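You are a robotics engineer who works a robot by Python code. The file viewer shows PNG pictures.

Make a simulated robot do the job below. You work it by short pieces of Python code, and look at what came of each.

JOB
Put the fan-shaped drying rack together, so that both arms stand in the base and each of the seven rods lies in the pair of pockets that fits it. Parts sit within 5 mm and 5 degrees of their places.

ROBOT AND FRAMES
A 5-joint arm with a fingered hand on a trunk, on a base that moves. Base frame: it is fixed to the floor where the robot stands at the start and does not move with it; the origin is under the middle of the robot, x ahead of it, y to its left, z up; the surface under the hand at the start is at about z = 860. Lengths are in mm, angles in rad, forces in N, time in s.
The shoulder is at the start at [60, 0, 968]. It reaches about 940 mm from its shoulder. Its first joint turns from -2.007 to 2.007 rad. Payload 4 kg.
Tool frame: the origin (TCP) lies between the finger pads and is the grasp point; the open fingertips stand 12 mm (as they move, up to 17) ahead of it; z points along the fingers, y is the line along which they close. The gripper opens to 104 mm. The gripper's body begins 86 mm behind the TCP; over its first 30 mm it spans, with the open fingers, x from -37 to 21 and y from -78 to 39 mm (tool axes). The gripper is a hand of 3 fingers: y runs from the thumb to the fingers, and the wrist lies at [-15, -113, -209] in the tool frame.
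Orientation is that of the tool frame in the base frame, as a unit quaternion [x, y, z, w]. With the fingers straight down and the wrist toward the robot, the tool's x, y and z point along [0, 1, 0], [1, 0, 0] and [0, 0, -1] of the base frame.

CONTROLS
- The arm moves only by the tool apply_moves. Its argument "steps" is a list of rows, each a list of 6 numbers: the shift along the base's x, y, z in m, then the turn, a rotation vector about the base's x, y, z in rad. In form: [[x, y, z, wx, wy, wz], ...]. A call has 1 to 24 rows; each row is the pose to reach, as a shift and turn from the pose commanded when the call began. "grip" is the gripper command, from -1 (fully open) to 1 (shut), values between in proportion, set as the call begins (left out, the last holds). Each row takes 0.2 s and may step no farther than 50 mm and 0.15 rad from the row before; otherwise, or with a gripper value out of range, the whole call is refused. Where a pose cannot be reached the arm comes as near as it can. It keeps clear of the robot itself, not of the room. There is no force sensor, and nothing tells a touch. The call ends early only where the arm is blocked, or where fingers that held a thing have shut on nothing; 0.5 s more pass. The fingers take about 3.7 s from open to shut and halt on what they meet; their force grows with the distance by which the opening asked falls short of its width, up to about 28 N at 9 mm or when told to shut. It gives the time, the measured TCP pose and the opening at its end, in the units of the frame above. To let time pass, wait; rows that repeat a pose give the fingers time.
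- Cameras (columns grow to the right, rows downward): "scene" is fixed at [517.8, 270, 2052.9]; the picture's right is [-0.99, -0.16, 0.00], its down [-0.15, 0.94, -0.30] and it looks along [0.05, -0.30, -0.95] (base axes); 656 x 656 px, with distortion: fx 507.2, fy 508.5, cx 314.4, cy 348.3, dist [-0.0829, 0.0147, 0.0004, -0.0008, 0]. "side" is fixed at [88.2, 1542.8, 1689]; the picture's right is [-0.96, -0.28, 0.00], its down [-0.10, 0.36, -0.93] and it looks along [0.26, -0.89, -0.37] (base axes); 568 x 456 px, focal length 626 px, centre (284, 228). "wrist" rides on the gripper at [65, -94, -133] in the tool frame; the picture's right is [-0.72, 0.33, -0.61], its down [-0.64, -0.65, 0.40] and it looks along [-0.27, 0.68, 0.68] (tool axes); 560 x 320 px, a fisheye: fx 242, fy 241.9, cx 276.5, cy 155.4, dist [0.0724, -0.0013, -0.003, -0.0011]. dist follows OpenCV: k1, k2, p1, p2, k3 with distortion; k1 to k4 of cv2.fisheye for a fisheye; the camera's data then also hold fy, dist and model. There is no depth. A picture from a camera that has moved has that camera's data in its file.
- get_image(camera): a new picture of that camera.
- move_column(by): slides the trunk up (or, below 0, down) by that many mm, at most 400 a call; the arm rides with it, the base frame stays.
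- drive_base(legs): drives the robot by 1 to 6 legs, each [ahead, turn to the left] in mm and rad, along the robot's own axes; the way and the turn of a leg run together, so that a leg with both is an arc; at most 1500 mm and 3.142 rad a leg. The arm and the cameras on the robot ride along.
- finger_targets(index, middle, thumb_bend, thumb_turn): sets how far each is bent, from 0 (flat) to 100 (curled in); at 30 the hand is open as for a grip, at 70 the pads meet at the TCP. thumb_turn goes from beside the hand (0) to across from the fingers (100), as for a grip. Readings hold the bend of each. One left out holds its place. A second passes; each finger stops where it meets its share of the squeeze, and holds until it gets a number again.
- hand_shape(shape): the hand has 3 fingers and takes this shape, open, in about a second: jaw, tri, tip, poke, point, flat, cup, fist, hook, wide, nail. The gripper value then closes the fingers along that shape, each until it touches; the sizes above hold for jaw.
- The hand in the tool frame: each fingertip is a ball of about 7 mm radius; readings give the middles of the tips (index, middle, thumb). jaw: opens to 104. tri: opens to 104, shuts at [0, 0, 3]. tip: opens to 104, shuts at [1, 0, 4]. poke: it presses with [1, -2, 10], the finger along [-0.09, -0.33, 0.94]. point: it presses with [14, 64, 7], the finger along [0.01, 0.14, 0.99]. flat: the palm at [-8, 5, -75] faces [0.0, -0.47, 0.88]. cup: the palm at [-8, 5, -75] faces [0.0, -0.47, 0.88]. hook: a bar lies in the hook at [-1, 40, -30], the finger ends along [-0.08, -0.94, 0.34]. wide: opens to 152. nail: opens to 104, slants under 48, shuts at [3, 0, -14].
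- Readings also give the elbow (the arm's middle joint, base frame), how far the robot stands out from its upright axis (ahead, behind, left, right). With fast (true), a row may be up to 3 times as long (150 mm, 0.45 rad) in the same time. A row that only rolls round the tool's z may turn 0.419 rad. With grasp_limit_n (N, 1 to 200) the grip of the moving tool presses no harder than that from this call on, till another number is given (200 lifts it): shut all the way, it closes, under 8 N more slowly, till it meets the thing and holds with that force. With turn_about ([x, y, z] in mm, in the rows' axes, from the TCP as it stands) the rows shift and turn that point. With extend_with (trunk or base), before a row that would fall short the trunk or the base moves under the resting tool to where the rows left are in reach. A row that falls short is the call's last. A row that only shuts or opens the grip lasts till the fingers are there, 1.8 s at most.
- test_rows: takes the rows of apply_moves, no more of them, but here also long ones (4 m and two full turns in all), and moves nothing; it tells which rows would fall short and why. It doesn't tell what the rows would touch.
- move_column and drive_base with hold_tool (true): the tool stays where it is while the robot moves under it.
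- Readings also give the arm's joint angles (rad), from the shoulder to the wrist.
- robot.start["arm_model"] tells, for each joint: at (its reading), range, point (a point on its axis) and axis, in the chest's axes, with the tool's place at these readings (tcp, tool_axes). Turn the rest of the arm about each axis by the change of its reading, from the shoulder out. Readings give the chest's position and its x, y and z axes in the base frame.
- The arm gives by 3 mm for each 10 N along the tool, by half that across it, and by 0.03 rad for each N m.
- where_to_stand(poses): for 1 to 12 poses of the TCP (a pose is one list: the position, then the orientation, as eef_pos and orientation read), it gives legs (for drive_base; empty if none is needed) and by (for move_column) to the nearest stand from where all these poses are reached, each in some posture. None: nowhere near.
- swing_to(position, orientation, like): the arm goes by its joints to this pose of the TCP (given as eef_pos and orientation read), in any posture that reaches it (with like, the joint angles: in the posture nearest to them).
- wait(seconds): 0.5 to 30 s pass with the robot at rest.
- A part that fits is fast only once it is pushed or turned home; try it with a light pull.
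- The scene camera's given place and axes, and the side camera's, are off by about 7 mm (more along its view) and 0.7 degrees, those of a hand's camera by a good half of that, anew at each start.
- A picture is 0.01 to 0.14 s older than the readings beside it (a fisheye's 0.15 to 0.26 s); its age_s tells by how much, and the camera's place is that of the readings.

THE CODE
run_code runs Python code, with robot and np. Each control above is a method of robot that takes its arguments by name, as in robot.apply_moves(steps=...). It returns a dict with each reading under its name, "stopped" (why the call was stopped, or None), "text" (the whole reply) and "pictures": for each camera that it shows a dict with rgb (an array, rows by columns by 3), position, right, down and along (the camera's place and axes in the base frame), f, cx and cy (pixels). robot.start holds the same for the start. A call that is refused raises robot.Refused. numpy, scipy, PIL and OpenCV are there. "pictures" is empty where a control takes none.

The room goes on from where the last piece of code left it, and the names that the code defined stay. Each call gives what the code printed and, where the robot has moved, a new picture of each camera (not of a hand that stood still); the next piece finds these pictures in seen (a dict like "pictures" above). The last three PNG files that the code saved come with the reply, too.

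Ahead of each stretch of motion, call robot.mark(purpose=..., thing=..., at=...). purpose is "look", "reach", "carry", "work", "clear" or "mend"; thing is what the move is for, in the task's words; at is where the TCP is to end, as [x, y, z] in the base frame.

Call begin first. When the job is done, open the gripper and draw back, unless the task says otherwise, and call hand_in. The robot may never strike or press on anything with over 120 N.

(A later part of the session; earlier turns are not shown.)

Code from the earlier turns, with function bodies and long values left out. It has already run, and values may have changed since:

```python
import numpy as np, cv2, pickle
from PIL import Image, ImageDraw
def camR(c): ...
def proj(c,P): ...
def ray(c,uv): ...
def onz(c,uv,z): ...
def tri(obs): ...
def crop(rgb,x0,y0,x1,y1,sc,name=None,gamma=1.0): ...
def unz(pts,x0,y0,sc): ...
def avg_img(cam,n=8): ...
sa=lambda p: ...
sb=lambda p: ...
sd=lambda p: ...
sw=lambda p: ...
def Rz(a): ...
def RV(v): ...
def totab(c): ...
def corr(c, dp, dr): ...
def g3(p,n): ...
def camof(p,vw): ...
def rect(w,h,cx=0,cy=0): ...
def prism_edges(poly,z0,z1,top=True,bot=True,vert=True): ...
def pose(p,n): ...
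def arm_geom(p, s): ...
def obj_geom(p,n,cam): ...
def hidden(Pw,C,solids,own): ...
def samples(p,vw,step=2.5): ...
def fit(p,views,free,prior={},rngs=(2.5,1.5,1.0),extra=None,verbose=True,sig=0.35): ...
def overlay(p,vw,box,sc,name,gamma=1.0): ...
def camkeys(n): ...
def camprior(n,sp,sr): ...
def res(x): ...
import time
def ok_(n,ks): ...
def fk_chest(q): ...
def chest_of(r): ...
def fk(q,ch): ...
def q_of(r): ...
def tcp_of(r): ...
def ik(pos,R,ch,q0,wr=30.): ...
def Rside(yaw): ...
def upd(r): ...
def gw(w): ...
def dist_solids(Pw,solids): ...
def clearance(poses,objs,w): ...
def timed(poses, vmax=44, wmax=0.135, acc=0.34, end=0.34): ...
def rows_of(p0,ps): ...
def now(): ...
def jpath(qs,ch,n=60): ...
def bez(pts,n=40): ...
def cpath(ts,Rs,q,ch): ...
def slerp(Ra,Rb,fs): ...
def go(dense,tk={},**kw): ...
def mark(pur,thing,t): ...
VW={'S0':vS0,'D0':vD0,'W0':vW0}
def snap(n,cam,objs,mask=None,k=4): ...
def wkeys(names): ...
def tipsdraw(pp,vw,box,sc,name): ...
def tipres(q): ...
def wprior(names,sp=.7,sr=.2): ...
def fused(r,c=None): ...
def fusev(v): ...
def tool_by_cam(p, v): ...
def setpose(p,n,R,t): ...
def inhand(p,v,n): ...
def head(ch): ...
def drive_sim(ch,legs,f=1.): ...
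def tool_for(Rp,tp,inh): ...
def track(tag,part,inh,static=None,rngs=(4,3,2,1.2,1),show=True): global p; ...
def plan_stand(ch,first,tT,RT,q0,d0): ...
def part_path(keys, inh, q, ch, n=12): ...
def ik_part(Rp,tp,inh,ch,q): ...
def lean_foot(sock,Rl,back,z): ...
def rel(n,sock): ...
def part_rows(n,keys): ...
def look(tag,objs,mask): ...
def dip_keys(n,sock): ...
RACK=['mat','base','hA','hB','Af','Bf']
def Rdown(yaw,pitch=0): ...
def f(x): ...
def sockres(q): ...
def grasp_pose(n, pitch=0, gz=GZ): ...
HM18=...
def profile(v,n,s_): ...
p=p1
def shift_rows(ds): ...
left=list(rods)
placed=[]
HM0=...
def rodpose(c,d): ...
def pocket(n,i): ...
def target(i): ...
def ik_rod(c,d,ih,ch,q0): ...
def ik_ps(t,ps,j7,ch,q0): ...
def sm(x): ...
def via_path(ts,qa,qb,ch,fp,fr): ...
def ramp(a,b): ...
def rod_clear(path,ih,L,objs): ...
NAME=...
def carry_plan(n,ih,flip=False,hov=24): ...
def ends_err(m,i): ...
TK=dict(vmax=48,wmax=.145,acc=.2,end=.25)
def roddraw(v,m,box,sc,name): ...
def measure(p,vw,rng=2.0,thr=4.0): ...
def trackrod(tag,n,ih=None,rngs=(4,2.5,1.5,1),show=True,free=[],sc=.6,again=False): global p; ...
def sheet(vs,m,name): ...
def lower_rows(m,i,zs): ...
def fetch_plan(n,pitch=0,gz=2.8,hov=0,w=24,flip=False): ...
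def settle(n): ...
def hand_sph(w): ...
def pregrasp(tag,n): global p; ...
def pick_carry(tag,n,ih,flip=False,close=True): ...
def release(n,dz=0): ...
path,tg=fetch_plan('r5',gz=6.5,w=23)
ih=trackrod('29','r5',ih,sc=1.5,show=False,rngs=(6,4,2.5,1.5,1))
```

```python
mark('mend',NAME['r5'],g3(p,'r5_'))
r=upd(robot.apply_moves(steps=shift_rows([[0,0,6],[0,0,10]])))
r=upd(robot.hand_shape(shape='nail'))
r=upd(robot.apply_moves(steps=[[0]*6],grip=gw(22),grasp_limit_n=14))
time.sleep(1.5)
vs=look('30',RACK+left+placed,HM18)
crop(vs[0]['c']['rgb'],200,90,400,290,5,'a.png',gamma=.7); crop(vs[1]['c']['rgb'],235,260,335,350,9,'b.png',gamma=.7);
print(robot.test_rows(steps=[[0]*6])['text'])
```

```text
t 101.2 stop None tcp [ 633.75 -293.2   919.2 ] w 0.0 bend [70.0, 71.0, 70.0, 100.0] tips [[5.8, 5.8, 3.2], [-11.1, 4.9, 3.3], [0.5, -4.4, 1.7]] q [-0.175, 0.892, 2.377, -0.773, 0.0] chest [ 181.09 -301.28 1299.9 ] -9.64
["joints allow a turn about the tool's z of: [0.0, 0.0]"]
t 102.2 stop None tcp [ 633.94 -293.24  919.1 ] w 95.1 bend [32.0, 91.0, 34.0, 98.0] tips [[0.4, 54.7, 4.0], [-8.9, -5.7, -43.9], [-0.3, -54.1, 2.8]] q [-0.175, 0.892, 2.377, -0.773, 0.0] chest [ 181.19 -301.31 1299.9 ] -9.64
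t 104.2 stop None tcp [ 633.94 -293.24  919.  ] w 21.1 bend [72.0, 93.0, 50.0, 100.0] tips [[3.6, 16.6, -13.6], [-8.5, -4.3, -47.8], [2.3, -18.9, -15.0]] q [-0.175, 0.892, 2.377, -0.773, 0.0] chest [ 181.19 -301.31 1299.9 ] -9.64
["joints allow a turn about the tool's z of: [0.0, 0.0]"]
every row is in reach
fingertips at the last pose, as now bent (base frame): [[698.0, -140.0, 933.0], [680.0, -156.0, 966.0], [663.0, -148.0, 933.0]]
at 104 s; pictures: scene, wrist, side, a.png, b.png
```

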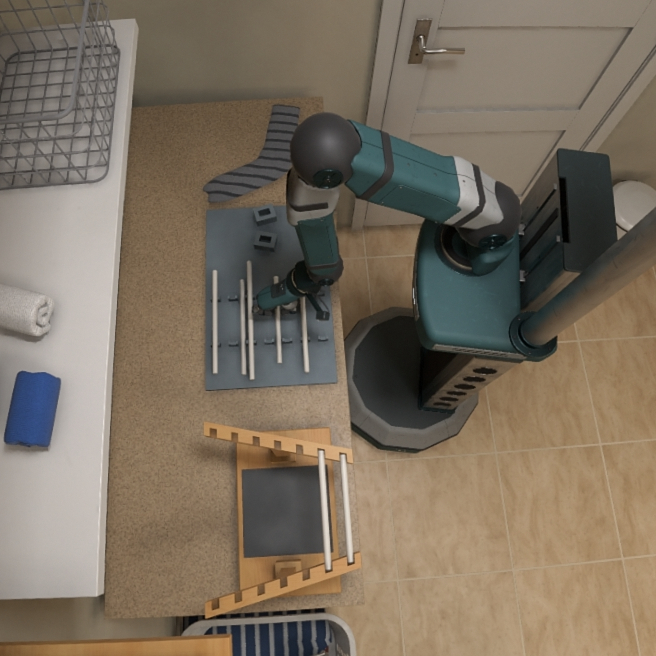

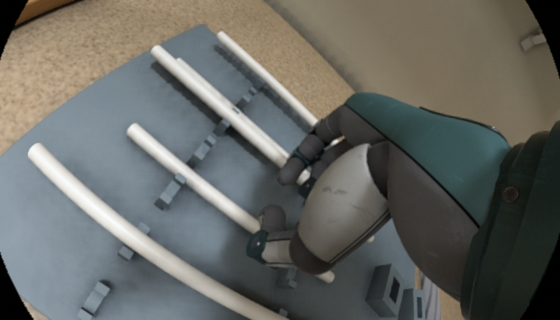

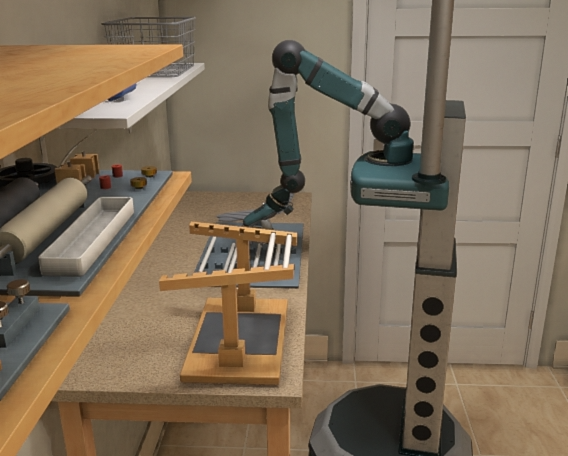

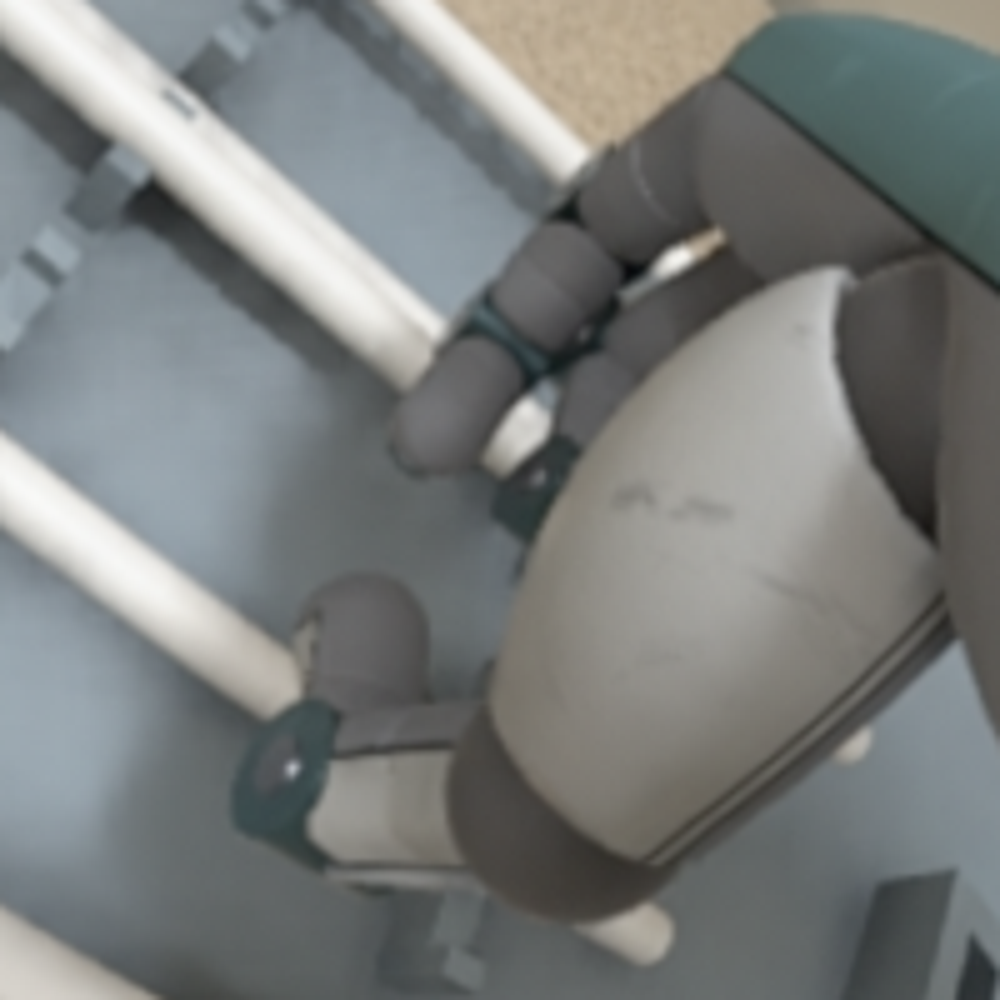

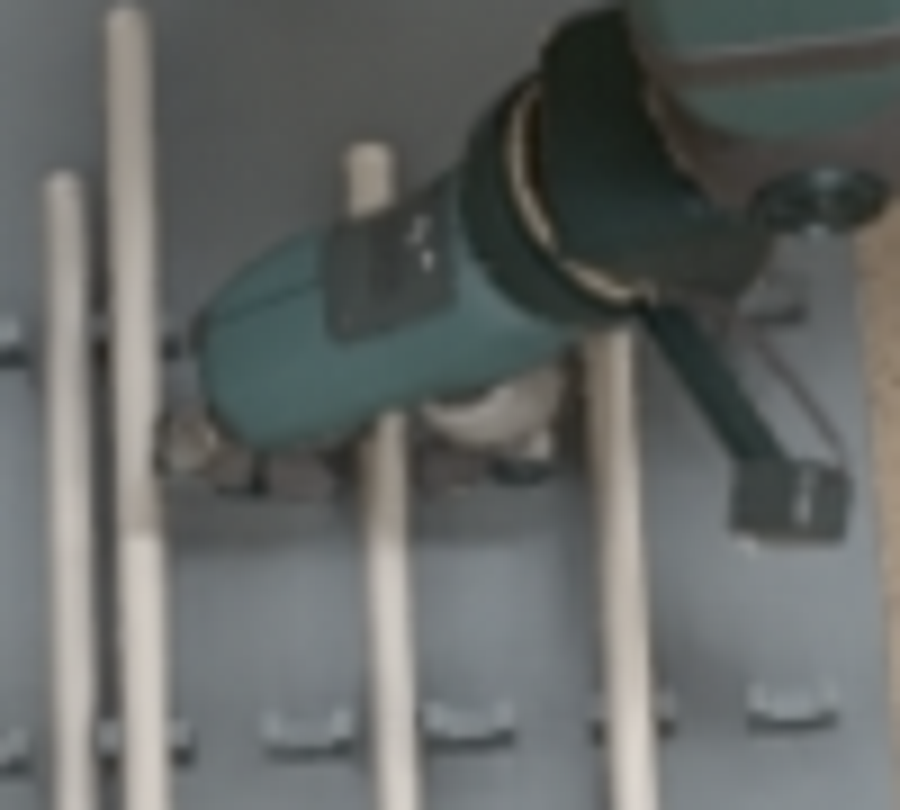

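```python
HMN=[[(242,245),(250,228),(258,203),(280,198),(274,180),(290,148),(312,120),(342,100),(355,88),(430,100),(520,140),(560,115),(560,320),(455,320),(405,250),(388,225),(345,265),(315,280),(262,272),(245,260)]]
vs[0]['mask']=HMN
p=fit(p,vs[:2],ok_('r5','x y yaw')+wkeys(['W30']),wprior(['W30'],1.2,.2),rngs=(4,3,2,1))
t,R=tool_by_cam(p,vs[0]); print(t,R.T@(g3(p,'r5_')-t))
PN=np.array([3,-1.1,-14.3])
dl=g3(p,'r5_')+[0,0,2.0]-(t+R@PN); print(dl)
q,ch=now(); t0_,R0_=fk(q,ch)[:2]
ts=[t0_]+[t0_+[dl[0]*min(1,f*2),dl[1]*min(1,f*2),dl[2]*f] for f in(.2,.5,.75,.9,.97,1)]
path,qe=cpath(ts,[R0_]*7,q,ch)
r=upd(robot.apply_moves(steps=rows_of(path[0],path[1:])))
vs=look('31',RACK+left+placed,HMN)
p=fit(p,vs[:1],wkeys(['W31']),wprior(['W31'],1.2,.2),rngs=(3,2,1))
t,R=tool_by_cam(p,vs[0]); print(t,R.T@(g3(p,'r5_')-t))
tipsdraw(p,vs[0],(200,110,380,290),6,'a.png')
```

```text
[(246, 0.11), (987, 0.12)]
r5_x=631.57(0.13), r5_y=-294.87(0.19), r5_yaw=0.48(0.11), W30_px=0.83(0.42), W30_py=1.11(0.16), W30_pz=0.07(0.08), W30_rx=0.38(0.04), W30_ry=-0.16(0.08), W30_rz=0.18(0.02)
[ 633.49 -293.61  918.33] [-1.51 -2.11 42.32]
[ -0.73  -4.15 -54.65]
t 105.7 stop None tcp [ 631.72 -296.74  863.6 ] w 20.7 bend [72.0, 93.0, 50.0, 100.0] tips [[2.4, 17.5, -12.6], [-9.2, -3.2, -47.1], [2.3, -18.9, -15.0]] q [-0.166, 1.077, 2.274, -0.855, -0.007] chest [ 181.21 -301.21 1299.9 ] -9.64
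["joints allow a turn about the tool's z of: [0.0, 0.0]"]
[(190, 0.1)]
W31_px=1.68(0.31), W31_py=0.02(0.14), W31_pz=-0.57(0.09), W31_rx=0.19(0.04), W31_ry=-0.26(0.07), W31_rz=0.07(0.02)
[ 632.73 -297.2   864.76] [  2.34  -1.14 -11.23]
at 106 s; pictures: scene, wrist, side, a.png
```

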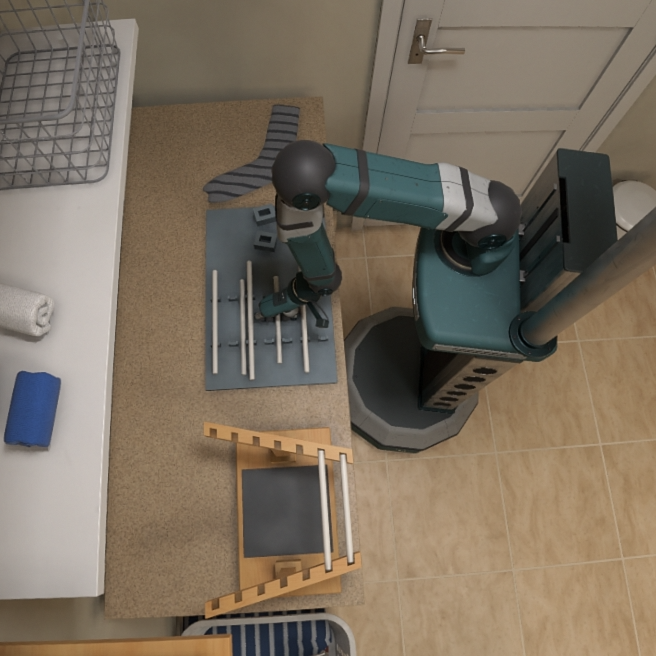

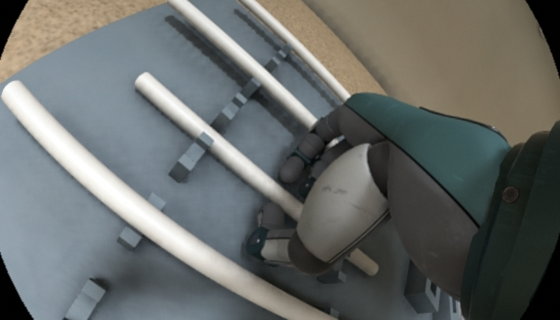

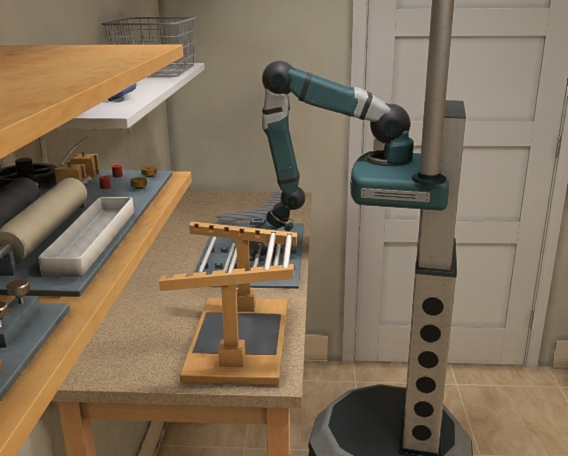

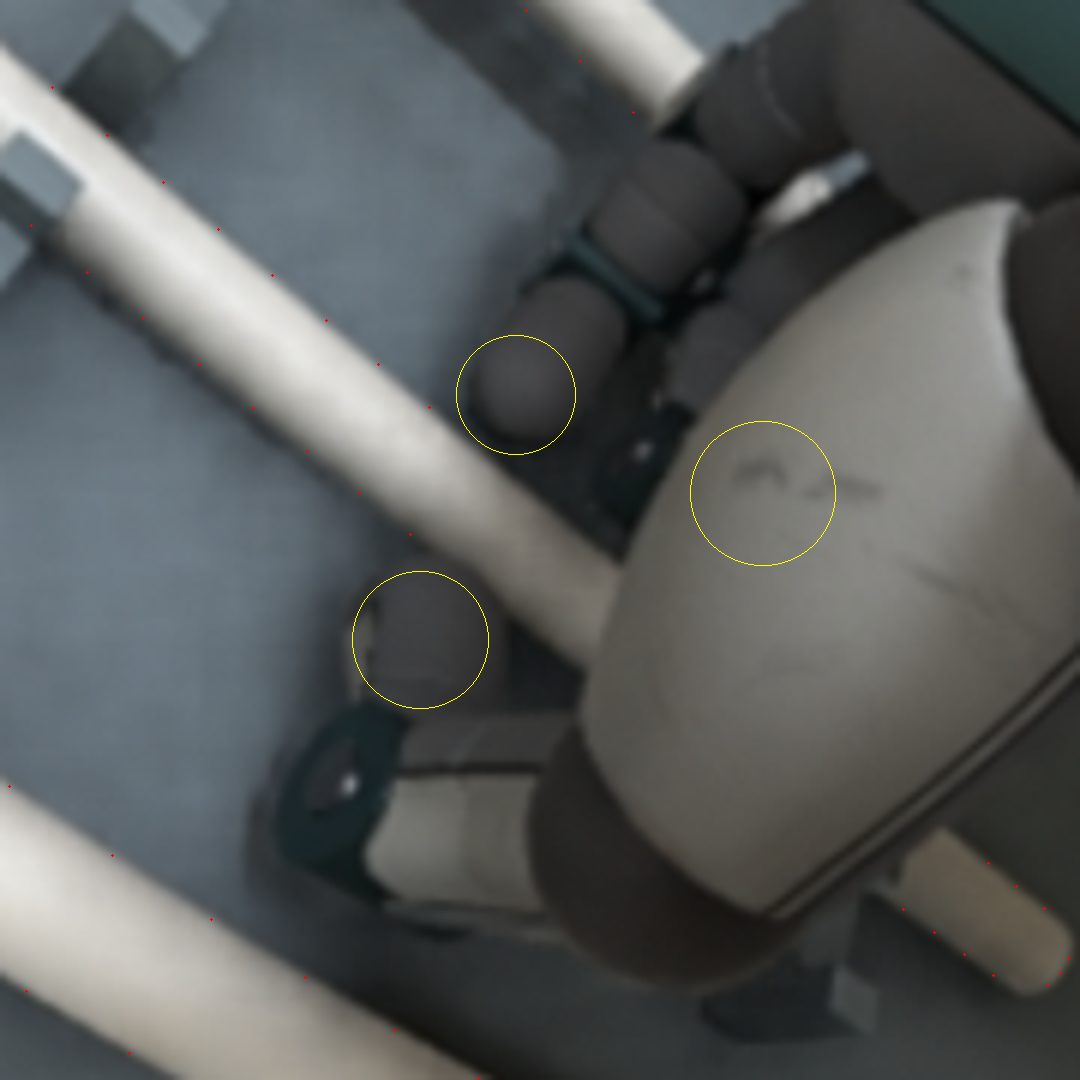

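```python
a=crop(VW['W30']['c']['rgb'],235,100,355,280,5,gamma=.6); b=crop(VW['W31']['c']['rgb'],235,100,355,280,5,gamma=.5)
S=Image.new('RGB',(1200,900)); S.paste(a,(0,0)); S.paste(b,(600,0)); S.save('a.png')
overlay(p,VW['S31'],(230,250,330,390),8,'b.png',gamma=.7)
fit(p,[VW['S31'],VW['W31']],ok_('r3','x y z yaw')+wkeys(['W31']),wprior(['W31'],1.2,.2),rngs=(3,2,1));
```

```text
[(984, 0.11), (188, 0.1)]
r3_x=698.68(0.16), r3_y=-294.65(0.40), r3_z=889.68(0.21), r3_yaw=0.44(0.09), W31_px=1.84(0.31), W31_py=0.14(0.15), W31_pz=-0.63(0.09), W31_rx=0.22(0.05), W31_ry=-0.28(0.07), W31_rz=0.10(0.03)
at 106 s; pictures: a.png, b.png
```

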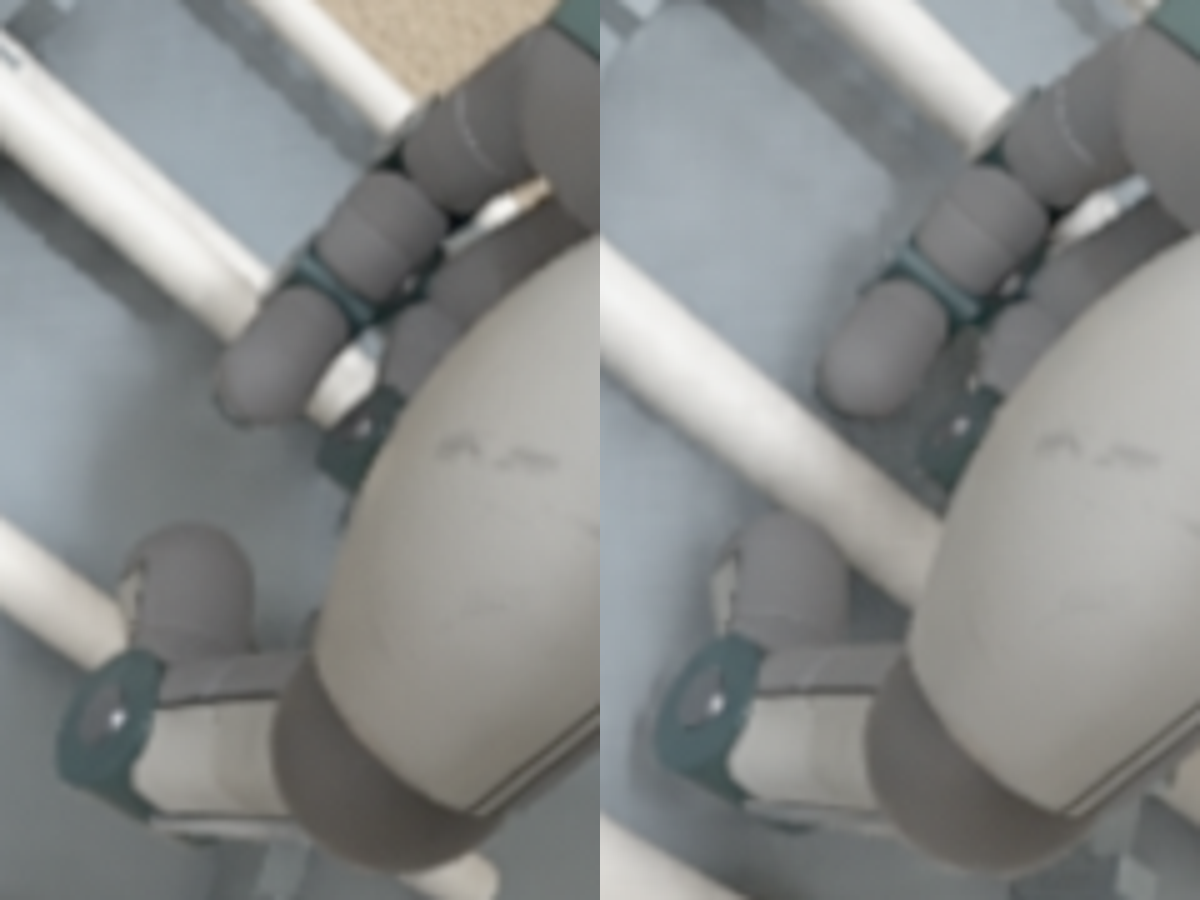

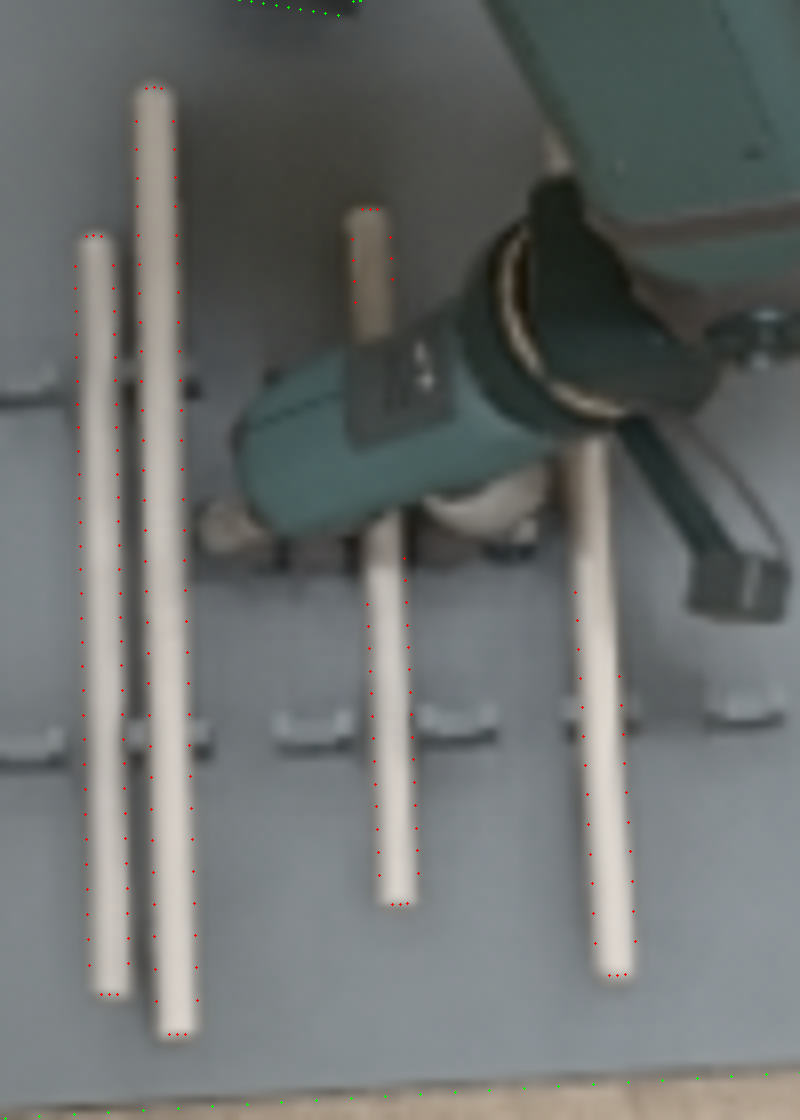

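```python
r=upd(robot.apply_moves(steps=shift_rows([[0,0,-2.2]])))
r=upd(robot.apply_moves(steps=[[0]*6],grip=1,grasp_limit_n=6))
time.sleep(1.5)
vs=look('32',RACK+left+placed,HMN)
p=fit(p,vs[:2],wkeys(['W32'])+ok_('r5','x y z yaw'),wprior(['W32'],1.2,.2),rngs=(3,2,1))
t,R=tool_by_cam(p,vs[0]); print(t,R.T@(g3(p,'r5_')-t))
tipsdraw(p,vs[0],(200,110,380,290),6,'a.png'); print(robot.test_rows(steps=[[0]*6])['text'])
```

```text
t 106.2 stop None tcp [ 633.49 -296.63  862.9 ] w 21.1 bend [72.0, 93.0, 50.0, 100.0] tips [[3.5, 17.9, -13.6], [-9.2, -3.2, -47.1], [2.3, -18.9, -15.0]] q [-0.166, 1.082, 2.269, -0.857, -0.007] chest [ 181.09 -301.28 1299.9 ] -9.65
["joints allow a turn about the tool's z of: [0.0, 0.0]"]
t 107.5 stop None tcp [ 633.   -296.52  862.4 ] w 8.6 bend [75.0, 95.0, 50.0, 100.0] tips [[2.8, 10.0, -14.0], [-9.3, -2.5, -50.6], [3.5, -13.1, -15.8]] q [-0.166, 1.084, 2.269, -0.857, -0.007] chest [ 181.12 -301.19 1299.9 ] -9.64
["joints allow a turn about the tool's z of: [0.0, 0.0]"]
[(180, 0.07), (981, 0.11)]
W32_px=0.40(0.47), W32_py=1.29(0.39), W32_pz=0.24(0.23), W32_rx=0.22(0.06), W32_ry=-0.17(0.09), W32_rz=0.06(0.03), r5_x=630.62(0.15), r5_y=-294.95(0.39), r5_z=875.89(0.23), r5_yaw=1.53(0.07)
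[ 632.92 -297.21  861.57] [  2.28  -2.26 -14.33]
every row is in reach
fingertips at the last pose, as now bent (base frame): [[692.0, -145.0, 876.0], [681.0, -160.0, 913.0], [669.0, -150.0, 878.0]]
at 107 s; pictures: scene, wrist, side, a.png
```

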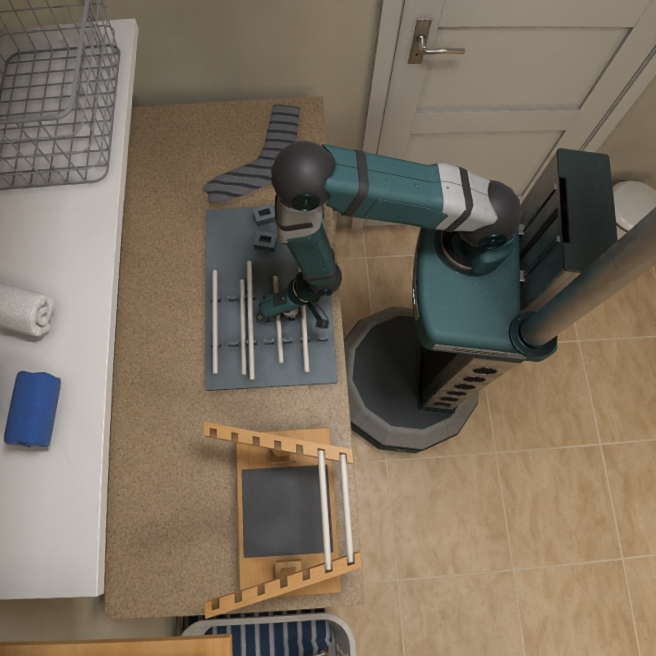

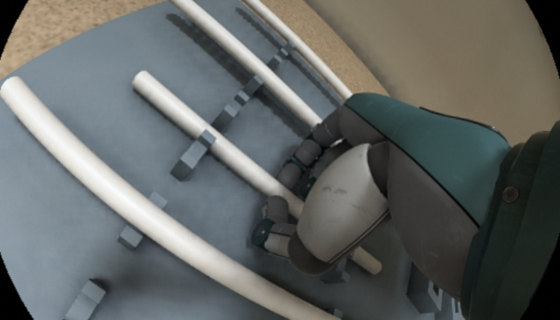

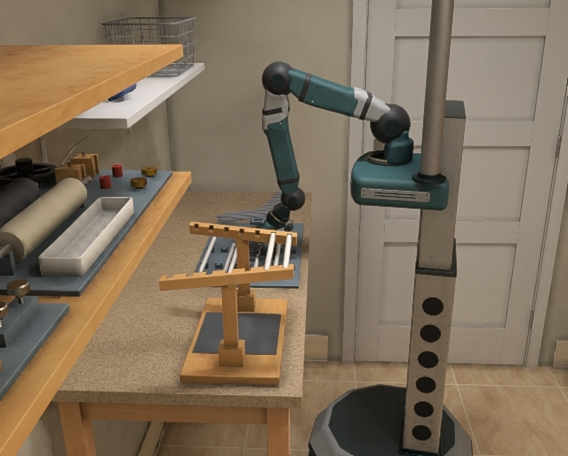

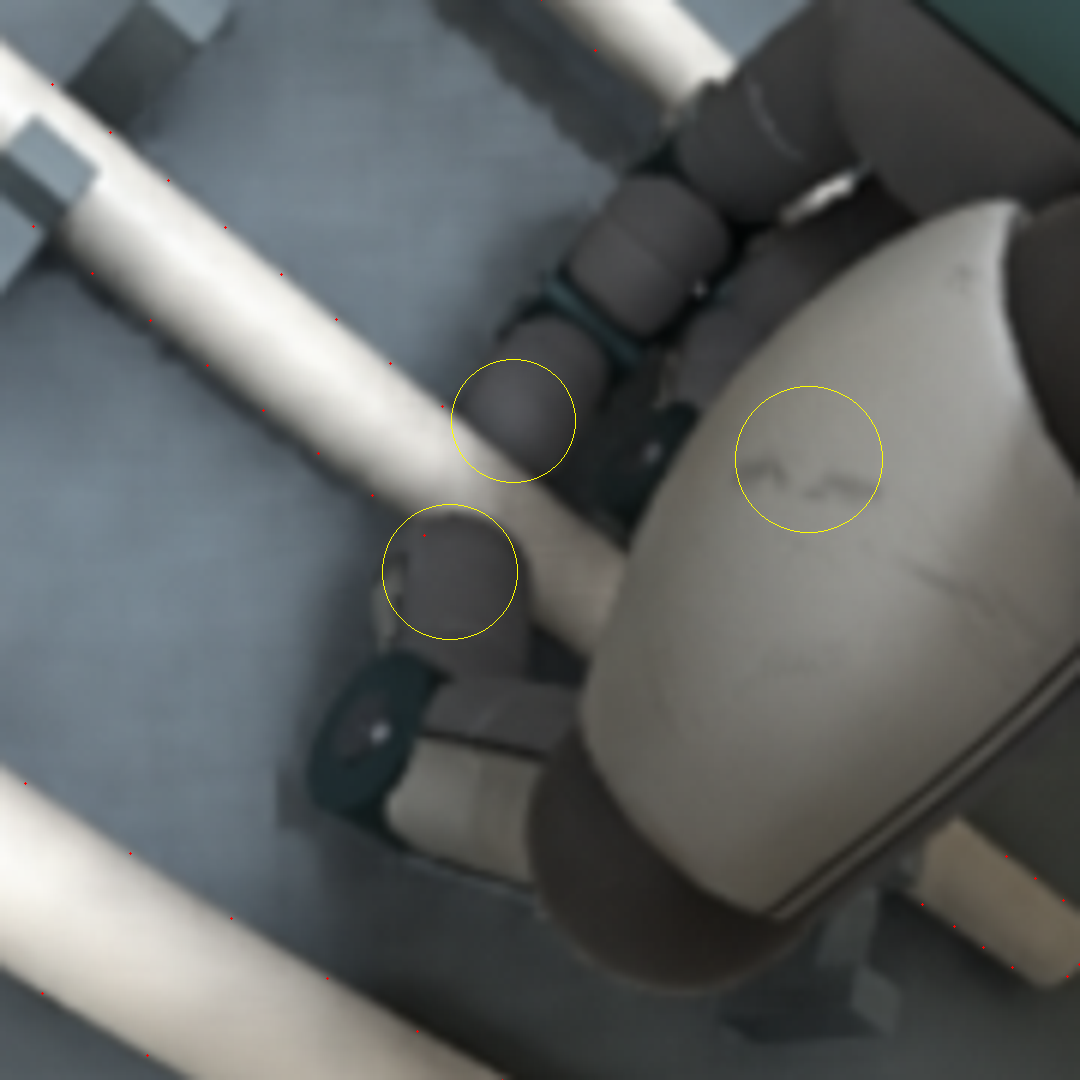

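```python
ihn=(R.T@pose(p,'r5')[0][:,1],R.T@(g3(p,'r5_')-t))
mark('carry',NAME['r5'],target(-1)[0])
r=upd(robot.apply_moves(steps=shift_rows([[.5,0,5],[1.2,0,13],[1.5,0,21],[1.5,0,28]])))
time.sleep(1.5)
HMJ=HM0
HM0=[[(245,240),(250,220),(264,193),(277,188),(274,170),(290,148),(312,120),(342,100),(355,88),(430,100),(520,140),(560,115),(560,320),(455,320),(405,250),(388,225),(345,265),(315,280),(262,262),(248,252)]]; HMN0=HM0
left.remove('r5'); ih=trackrod('33','r5',ihn,sc=1.,show=False,rngs=(9,6,4,2.5,1.5,1)); left.append('r5')
tipsdraw(p,VW['W33'],(100,50,410,300),4,'a.png')
```

```text
t 108.8 stop None tcp [ 634.92 -295.72  890.8 ] w 6.6 bend [75.0, 100.0, 50.0, 100.0] tips [[4.9, 8.8, -13.4], [-8.8, -1.4, -58.6], [3.2, -13.0, -15.1]] q [-0.164, 0.988, 2.323, -0.815, -0.009] chest [ 181.46 -301.47 1300.1 ] -9.64
["joints allow a turn about the tool's z of: [0.0, 0.0]"]
[(211, 0.08), (986, 0.12), (644, 0.17)]
r5v33_x=631.75(0.16), r5v33_y=-294.99(0.25), r5v33_z=903.32(0.25), r5v33_yaw=1.48(0.13), r5v33_tx=-0.20(0.16), W33_px=-0.01(0.41), W33_py=2.06(0.23), W33_pz=0.24(0.14), W33_rx=0.42(0.05), W33_ry=0.11(0.09), W33_rz=0.08(0.02)
rod in tool [  2.78  -2.86 -13.49] yaw,pitch [-1.17  0.07] tool off [-0.13 -0.85 -0.5 ] [ 0.12 -0.39  0.15]
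at 109 s; pictures: scene, wrist, side, a.png
```

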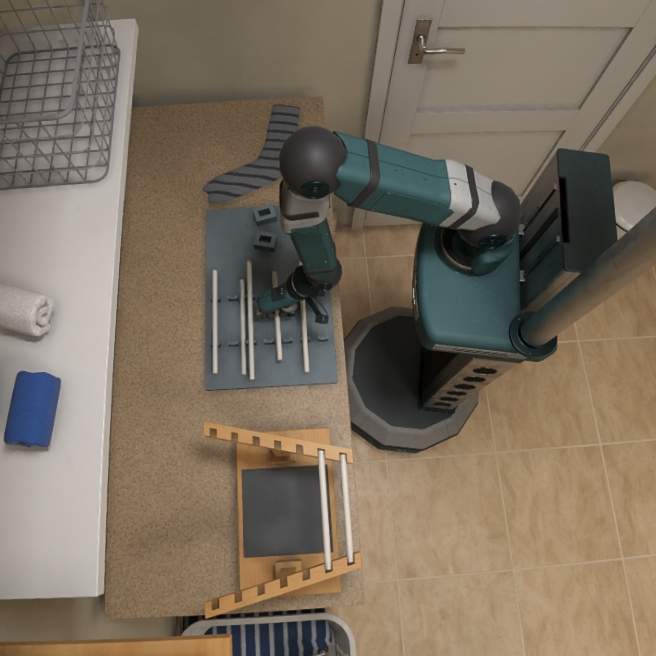

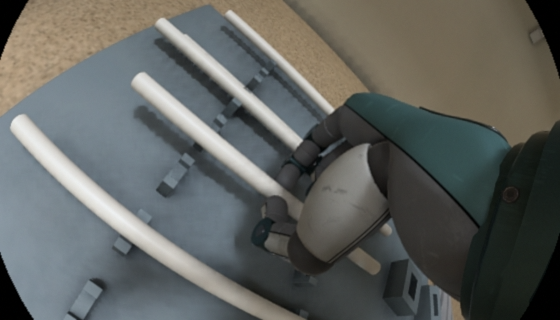

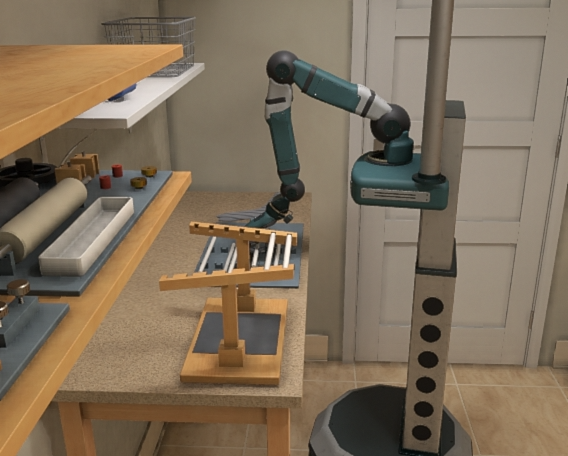

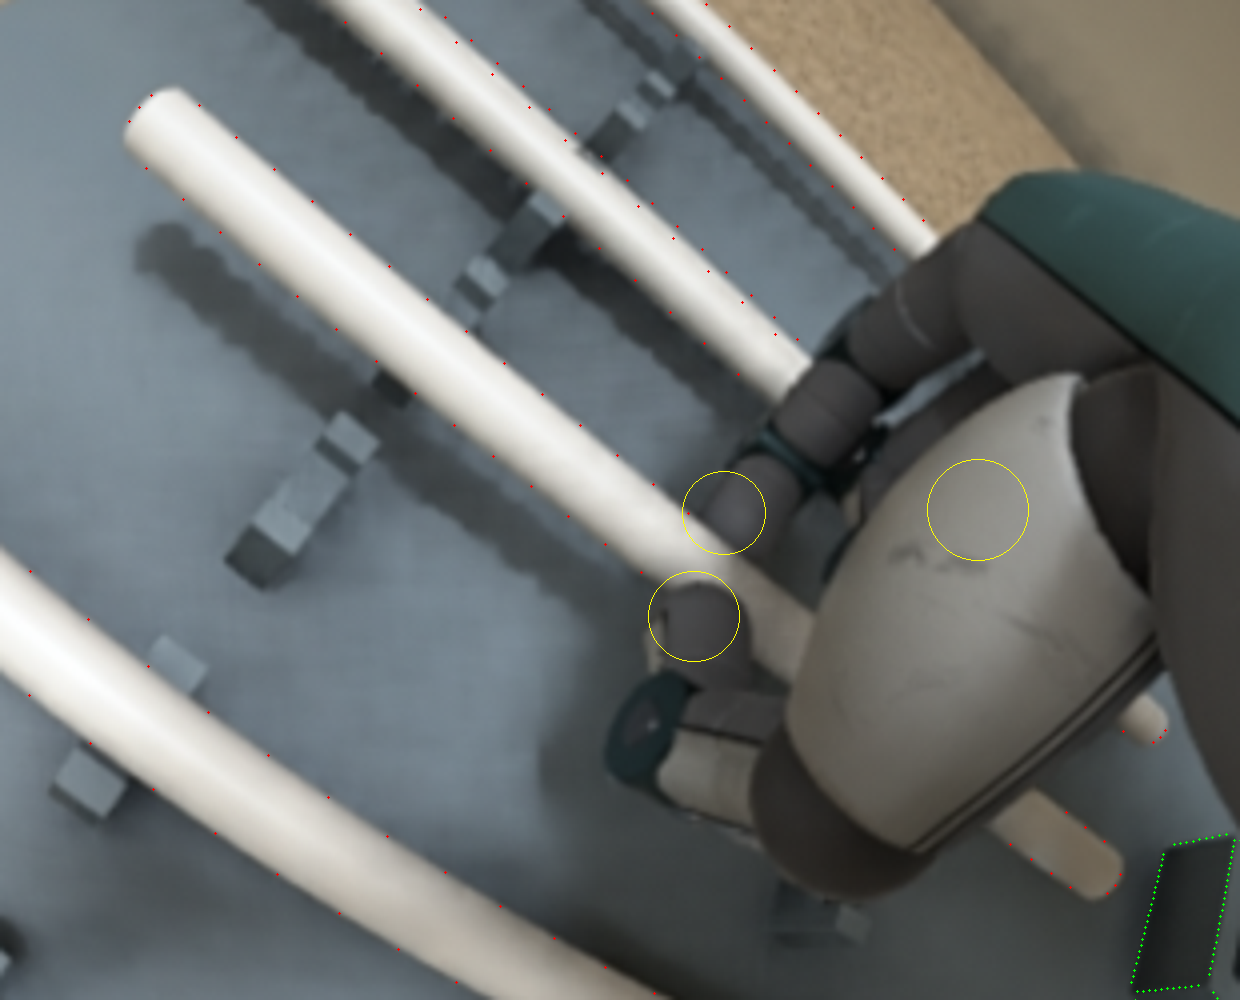

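```python
def shiftpx(a,b,box):
    x0,y0,x1,y1=box; f=lambda im:np.clip(np.asarray(im,float)[y0:y1,x0:x1]@[1,0,-1]+4,-10,8).astype(np.float32)
    A,B=f(a)+10,f(b)+10; yy,xx=np.mgrid[y0:y1,x0:x1]
    return [(round((M*xx).sum()/M.sum(),2),round((M*yy).sum()/M.sum(),2)) for M in(A,B)]
wn=avg_img('wrist',4)
for box in((200,110,202,170),(250,155,252,205),(362,240,364,280)):
    print(shiftpx(VW['W32']['c']['rgb'],VW['W33']['c']['rgb'],box),shiftpx(VW['W33']['c']['rgb'],wn['rgb'],box)[1])
def hand_sph(w):
    h=w/2+7.3
    b=[[-15,-113,-209,38],[-15,-80,-165,42],[-15,-60,-138,42],[-12,-35,-110,32],[-8,-5,-88,30],[-5,25,-70,26]]
    if SHAPE[0]=='nail' and w<48: return np.array(b+[[3,46+h*.5,-40,11],[3,17+h,-22,9],[3,h,-14,7],[3,h,-14,7],[0,-40,-85,20],[0,-48,-55,14],[3,-21-h,-22,10],[3,-h-1.5,-15,7],[65,-94,-133,22]],float)
    return np.array(b+[[0,28+h*.55,-35,12],[0,9.5+h*.95,-8,10],[6,h,4,7],[-11,h,4,7],[0,-35,-85,20],[0,-22-h*.4,-55,14],[0,-7-h*.9,-16,10],[0,-h-1.5,3,7],[65,-94,-133,22]],float)
SHAPE=['nail']
left.remove('r5'); path,te=carry_plan('r5',ih)
```

```text
[(np.float64(200.46), np.float64(125.14)), (np.float64(200.5), np.float64(138.51))] (np.float64(200.5), np.float64(138.26))
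[(np.float64(250.5), np.float64(171.69)), (np.float64(250.5), np.float64(177.15))] (np.float64(250.5), np.float64(177.08))
[(np.float64(362.5), np.float64(258.48)), (np.float64(362.5), np.float64(259.2))] (np.float64(362.5), np.float64(259.18))
rows 17 qh [-1.05  0.82  1.31  1.03  0.89] rod {'Bf': (11.8, 52), 'Af': (11.8, 52), 'r7p': (33.0, 52)} hand {'mat': (28.3, 0, 8), 'table': (36.8, 0, 8), 'Bf': (36.4, 39, 6), 'r7p': (30.8, 52, 13)} q4max 2.44
at 109 s; pictures: none, as the robot has not moved
```

```python
for x,y0,y1 in((160,80,120),(250,155,195),(366,240,280)):
    for n in('W32','W33'): print(x,n,VW[n]['c']['rgb'][y0:y1,x,0].round().astype(int))
```

```text
160 W32 [125 127 145 185 220 236 242 246 248 250 251 252 253 254 254 252 250 247 242 237 230 224 217 206 194 182 167 152 133 109  80  59  52  56  68  83  93  97  98
  99]
160 W33 [114 114 112 113 125 160 198 222 231 234 237 238 240 242 244 246 247 245 242 239 237 234 230 226 220 215 208 200 188 174 158 139 122 112 107 105 105 106 104
  93]
250 W32 [112 114 124 151 193 219 232 237 239 243 247 248 250 249 248 242 234 228 222 214 202 189 177 166 152 136 118  96  76  60  56  62  75  87  92  91  92  92  93
  94]
250 W33 [108 106 104 102 107 131 172 204 222 229 230 234 235 237 238 237 237 235 232 227 222 216 209 202 195 186 174 158 140 120 104  96  90  88  86  83  76  72  69
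  68]
366 W32 [ 52  49  50  50  48  48  46  44  43  43  50  71  94 105 107 106 106 106 105 104 102 100  98  94  93  90  86  83  76  58  38  28  28  32  34  38  42  46  50
  52]
366 W33 [ 56  56  56  56  54  56  55  55  56  55  55  57  69  92 109 113 112 111 110 109 109 109 108 108 108 107 106 106 106 103  89  69  57  56  56  56  56  58  59
  58]
at 109 s; pictures: none, as the robot has not moved
```

```python
r=upd(robot.wait(seconds=1.5)); wn=avg_img('wrist',4)
for x,y0,y1 in((160,80,120),(250,155,195),(366,240,280)):
    print(x,VW['W33']['c']['rgb'][y0:y1,x,0].round().astype(int)); print(x,wn['rgb'][y0:y1,x,0].round().astype(int))
```

```text
t 110.3 stop None tcp [ 634.94 -295.62  891.  ] w 6.6 bend [75.0, 100.0, 50.0, 100.0] tips [[4.9, 8.8, -13.4], [-8.8, -1.4, -58.6], [3.2, -13.0, -15.1]] q [-0.166, 0.988, 2.323, -0.815, -0.009] chest [ 181.37 -301.45 1300.1 ] -9.64
160 [114 114 112 113 125 160 198 222 231 234 237 238 240 242 244 246 247 245 242 239 237 234 230 226 220 215 208 200 188 174 158 139 122 112 107 105 105 106 104
  93]
160 [111 110 109 110 123 158 194 216 224 227 230 232 234 237 240 243 242 240 237 234 230 227 223 219 214 209 202 193 182 169 152 134 118 108 102 101 101 101  99
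  92]
250 [108 106 104 102 107 131 172 204 222 229 230 234 235 237 238 237 237 235 232 227 222 216 209 202 195 186 174 158 140 120 104  96  90  88  86  83  76  72  69
  68]
250 [104 103 101  99 104 128 166 199 216 221 224 227 229 230 232 231 229 228 225 220 214 209 203 196 189 180 168 153 135 116 100  90  85  84  83  80  72  68  66
  65]
366 [ 56  56  56  56  54  56  55  55  56  55  55  57  69  92 109 113 112 111 110 109 109 109 108 108 108 107 106 106 106 103  89  69  57  56  56  56  56  58  59
  58]
366 [ 54  56  54  54  54  54  53  54  54  53  53  56  68  90 109 114 113 111 110 108 107 106 106 105 104 102 102 102 101  99  87  68  54  53  54  54  54  56  56
  57]
at 110 s; pictures: scene, wrist, side
```

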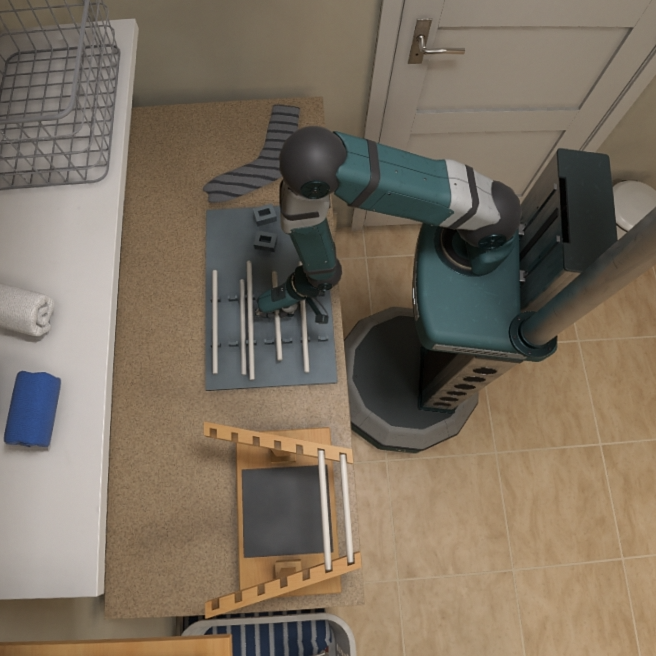

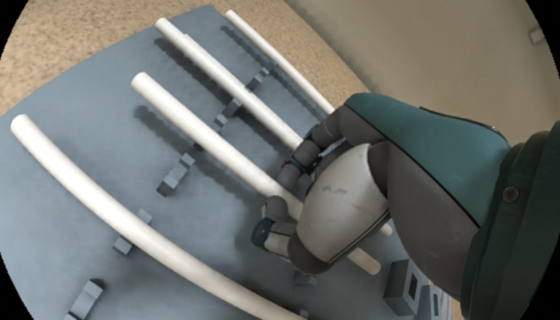

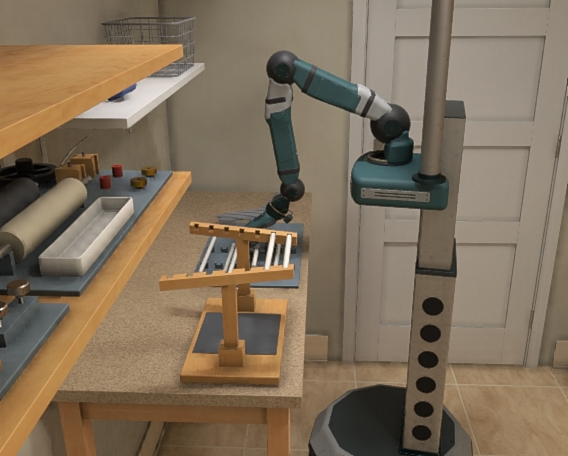

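```python
path,te=carry_plan('r5',ih,hov=26)
TKN=dict(vmax=40,wmax=.1,acc=.2,end=.2)
mark('carry',NAME['r5'],te)
r=go(path,tk=TKN)
ih=trackrod('34','r5',ih,rngs=(7,5,3,2,1.5,1)); ends_err('r5v34',-1)
```

```text
rows 17 qh [-1.05  0.81  1.31  1.03  0.89] rod {'Bf': (13.8, 52), 'Af': (13.7, 52), 'r7p': (33.9, 52)} hand {'mat': (28.5, 0, 8), 'table': (37.0, 0, 8), 'Bf': (37.9, 39, 6), 'r7p': (32.1, 52, 13)} q4max 2.44
t 114.6 stop None tcp [ 580.34  158.49 1114.1 ] w 6.1 bend [75.0, 100.0, 50.0, 100.0] tips [[4.9, 8.8, -13.4], [-8.8, -1.4, -58.6], [3.2, -13.0, -15.1]] q [-1.049, 0.812, 1.319, 1.026, 0.892] chest [ 181.24 -301.11 1300.1 ] -9.64
["joints allow a turn about the tool's z of: [0.0, 0.0]"]
[(587, 0.09), (680, 0.09), (639, 0.18)]
r5v34_x=585.43(0.08), r5v34_y=161.49(0.16), r5v34_z=1128.77(0.23), r5v34_yaw=0.66(0.06), r5v34_tx=-0.08(0.17), W34_px=1.08(0.09), W34_py=0.29(0.09), W34_pz=-2.66(0.05), W34_rx=-0.01(0.02), W34_ry=-0.03(0.02), W34_rz=0.12(0.02)
rod in tool [  2.97  -3.03 -12.8 ] yaw,pitch [-1.53  0.38] tool off [ 0.   -0.12  2.83] [ 0.04 -0.01 -0.12]
end A [-2.19 -6.21 25.44] end B [-1.23  3.31 26.37]
at 115 s; pictures: scene, wrist, side, a.png
```

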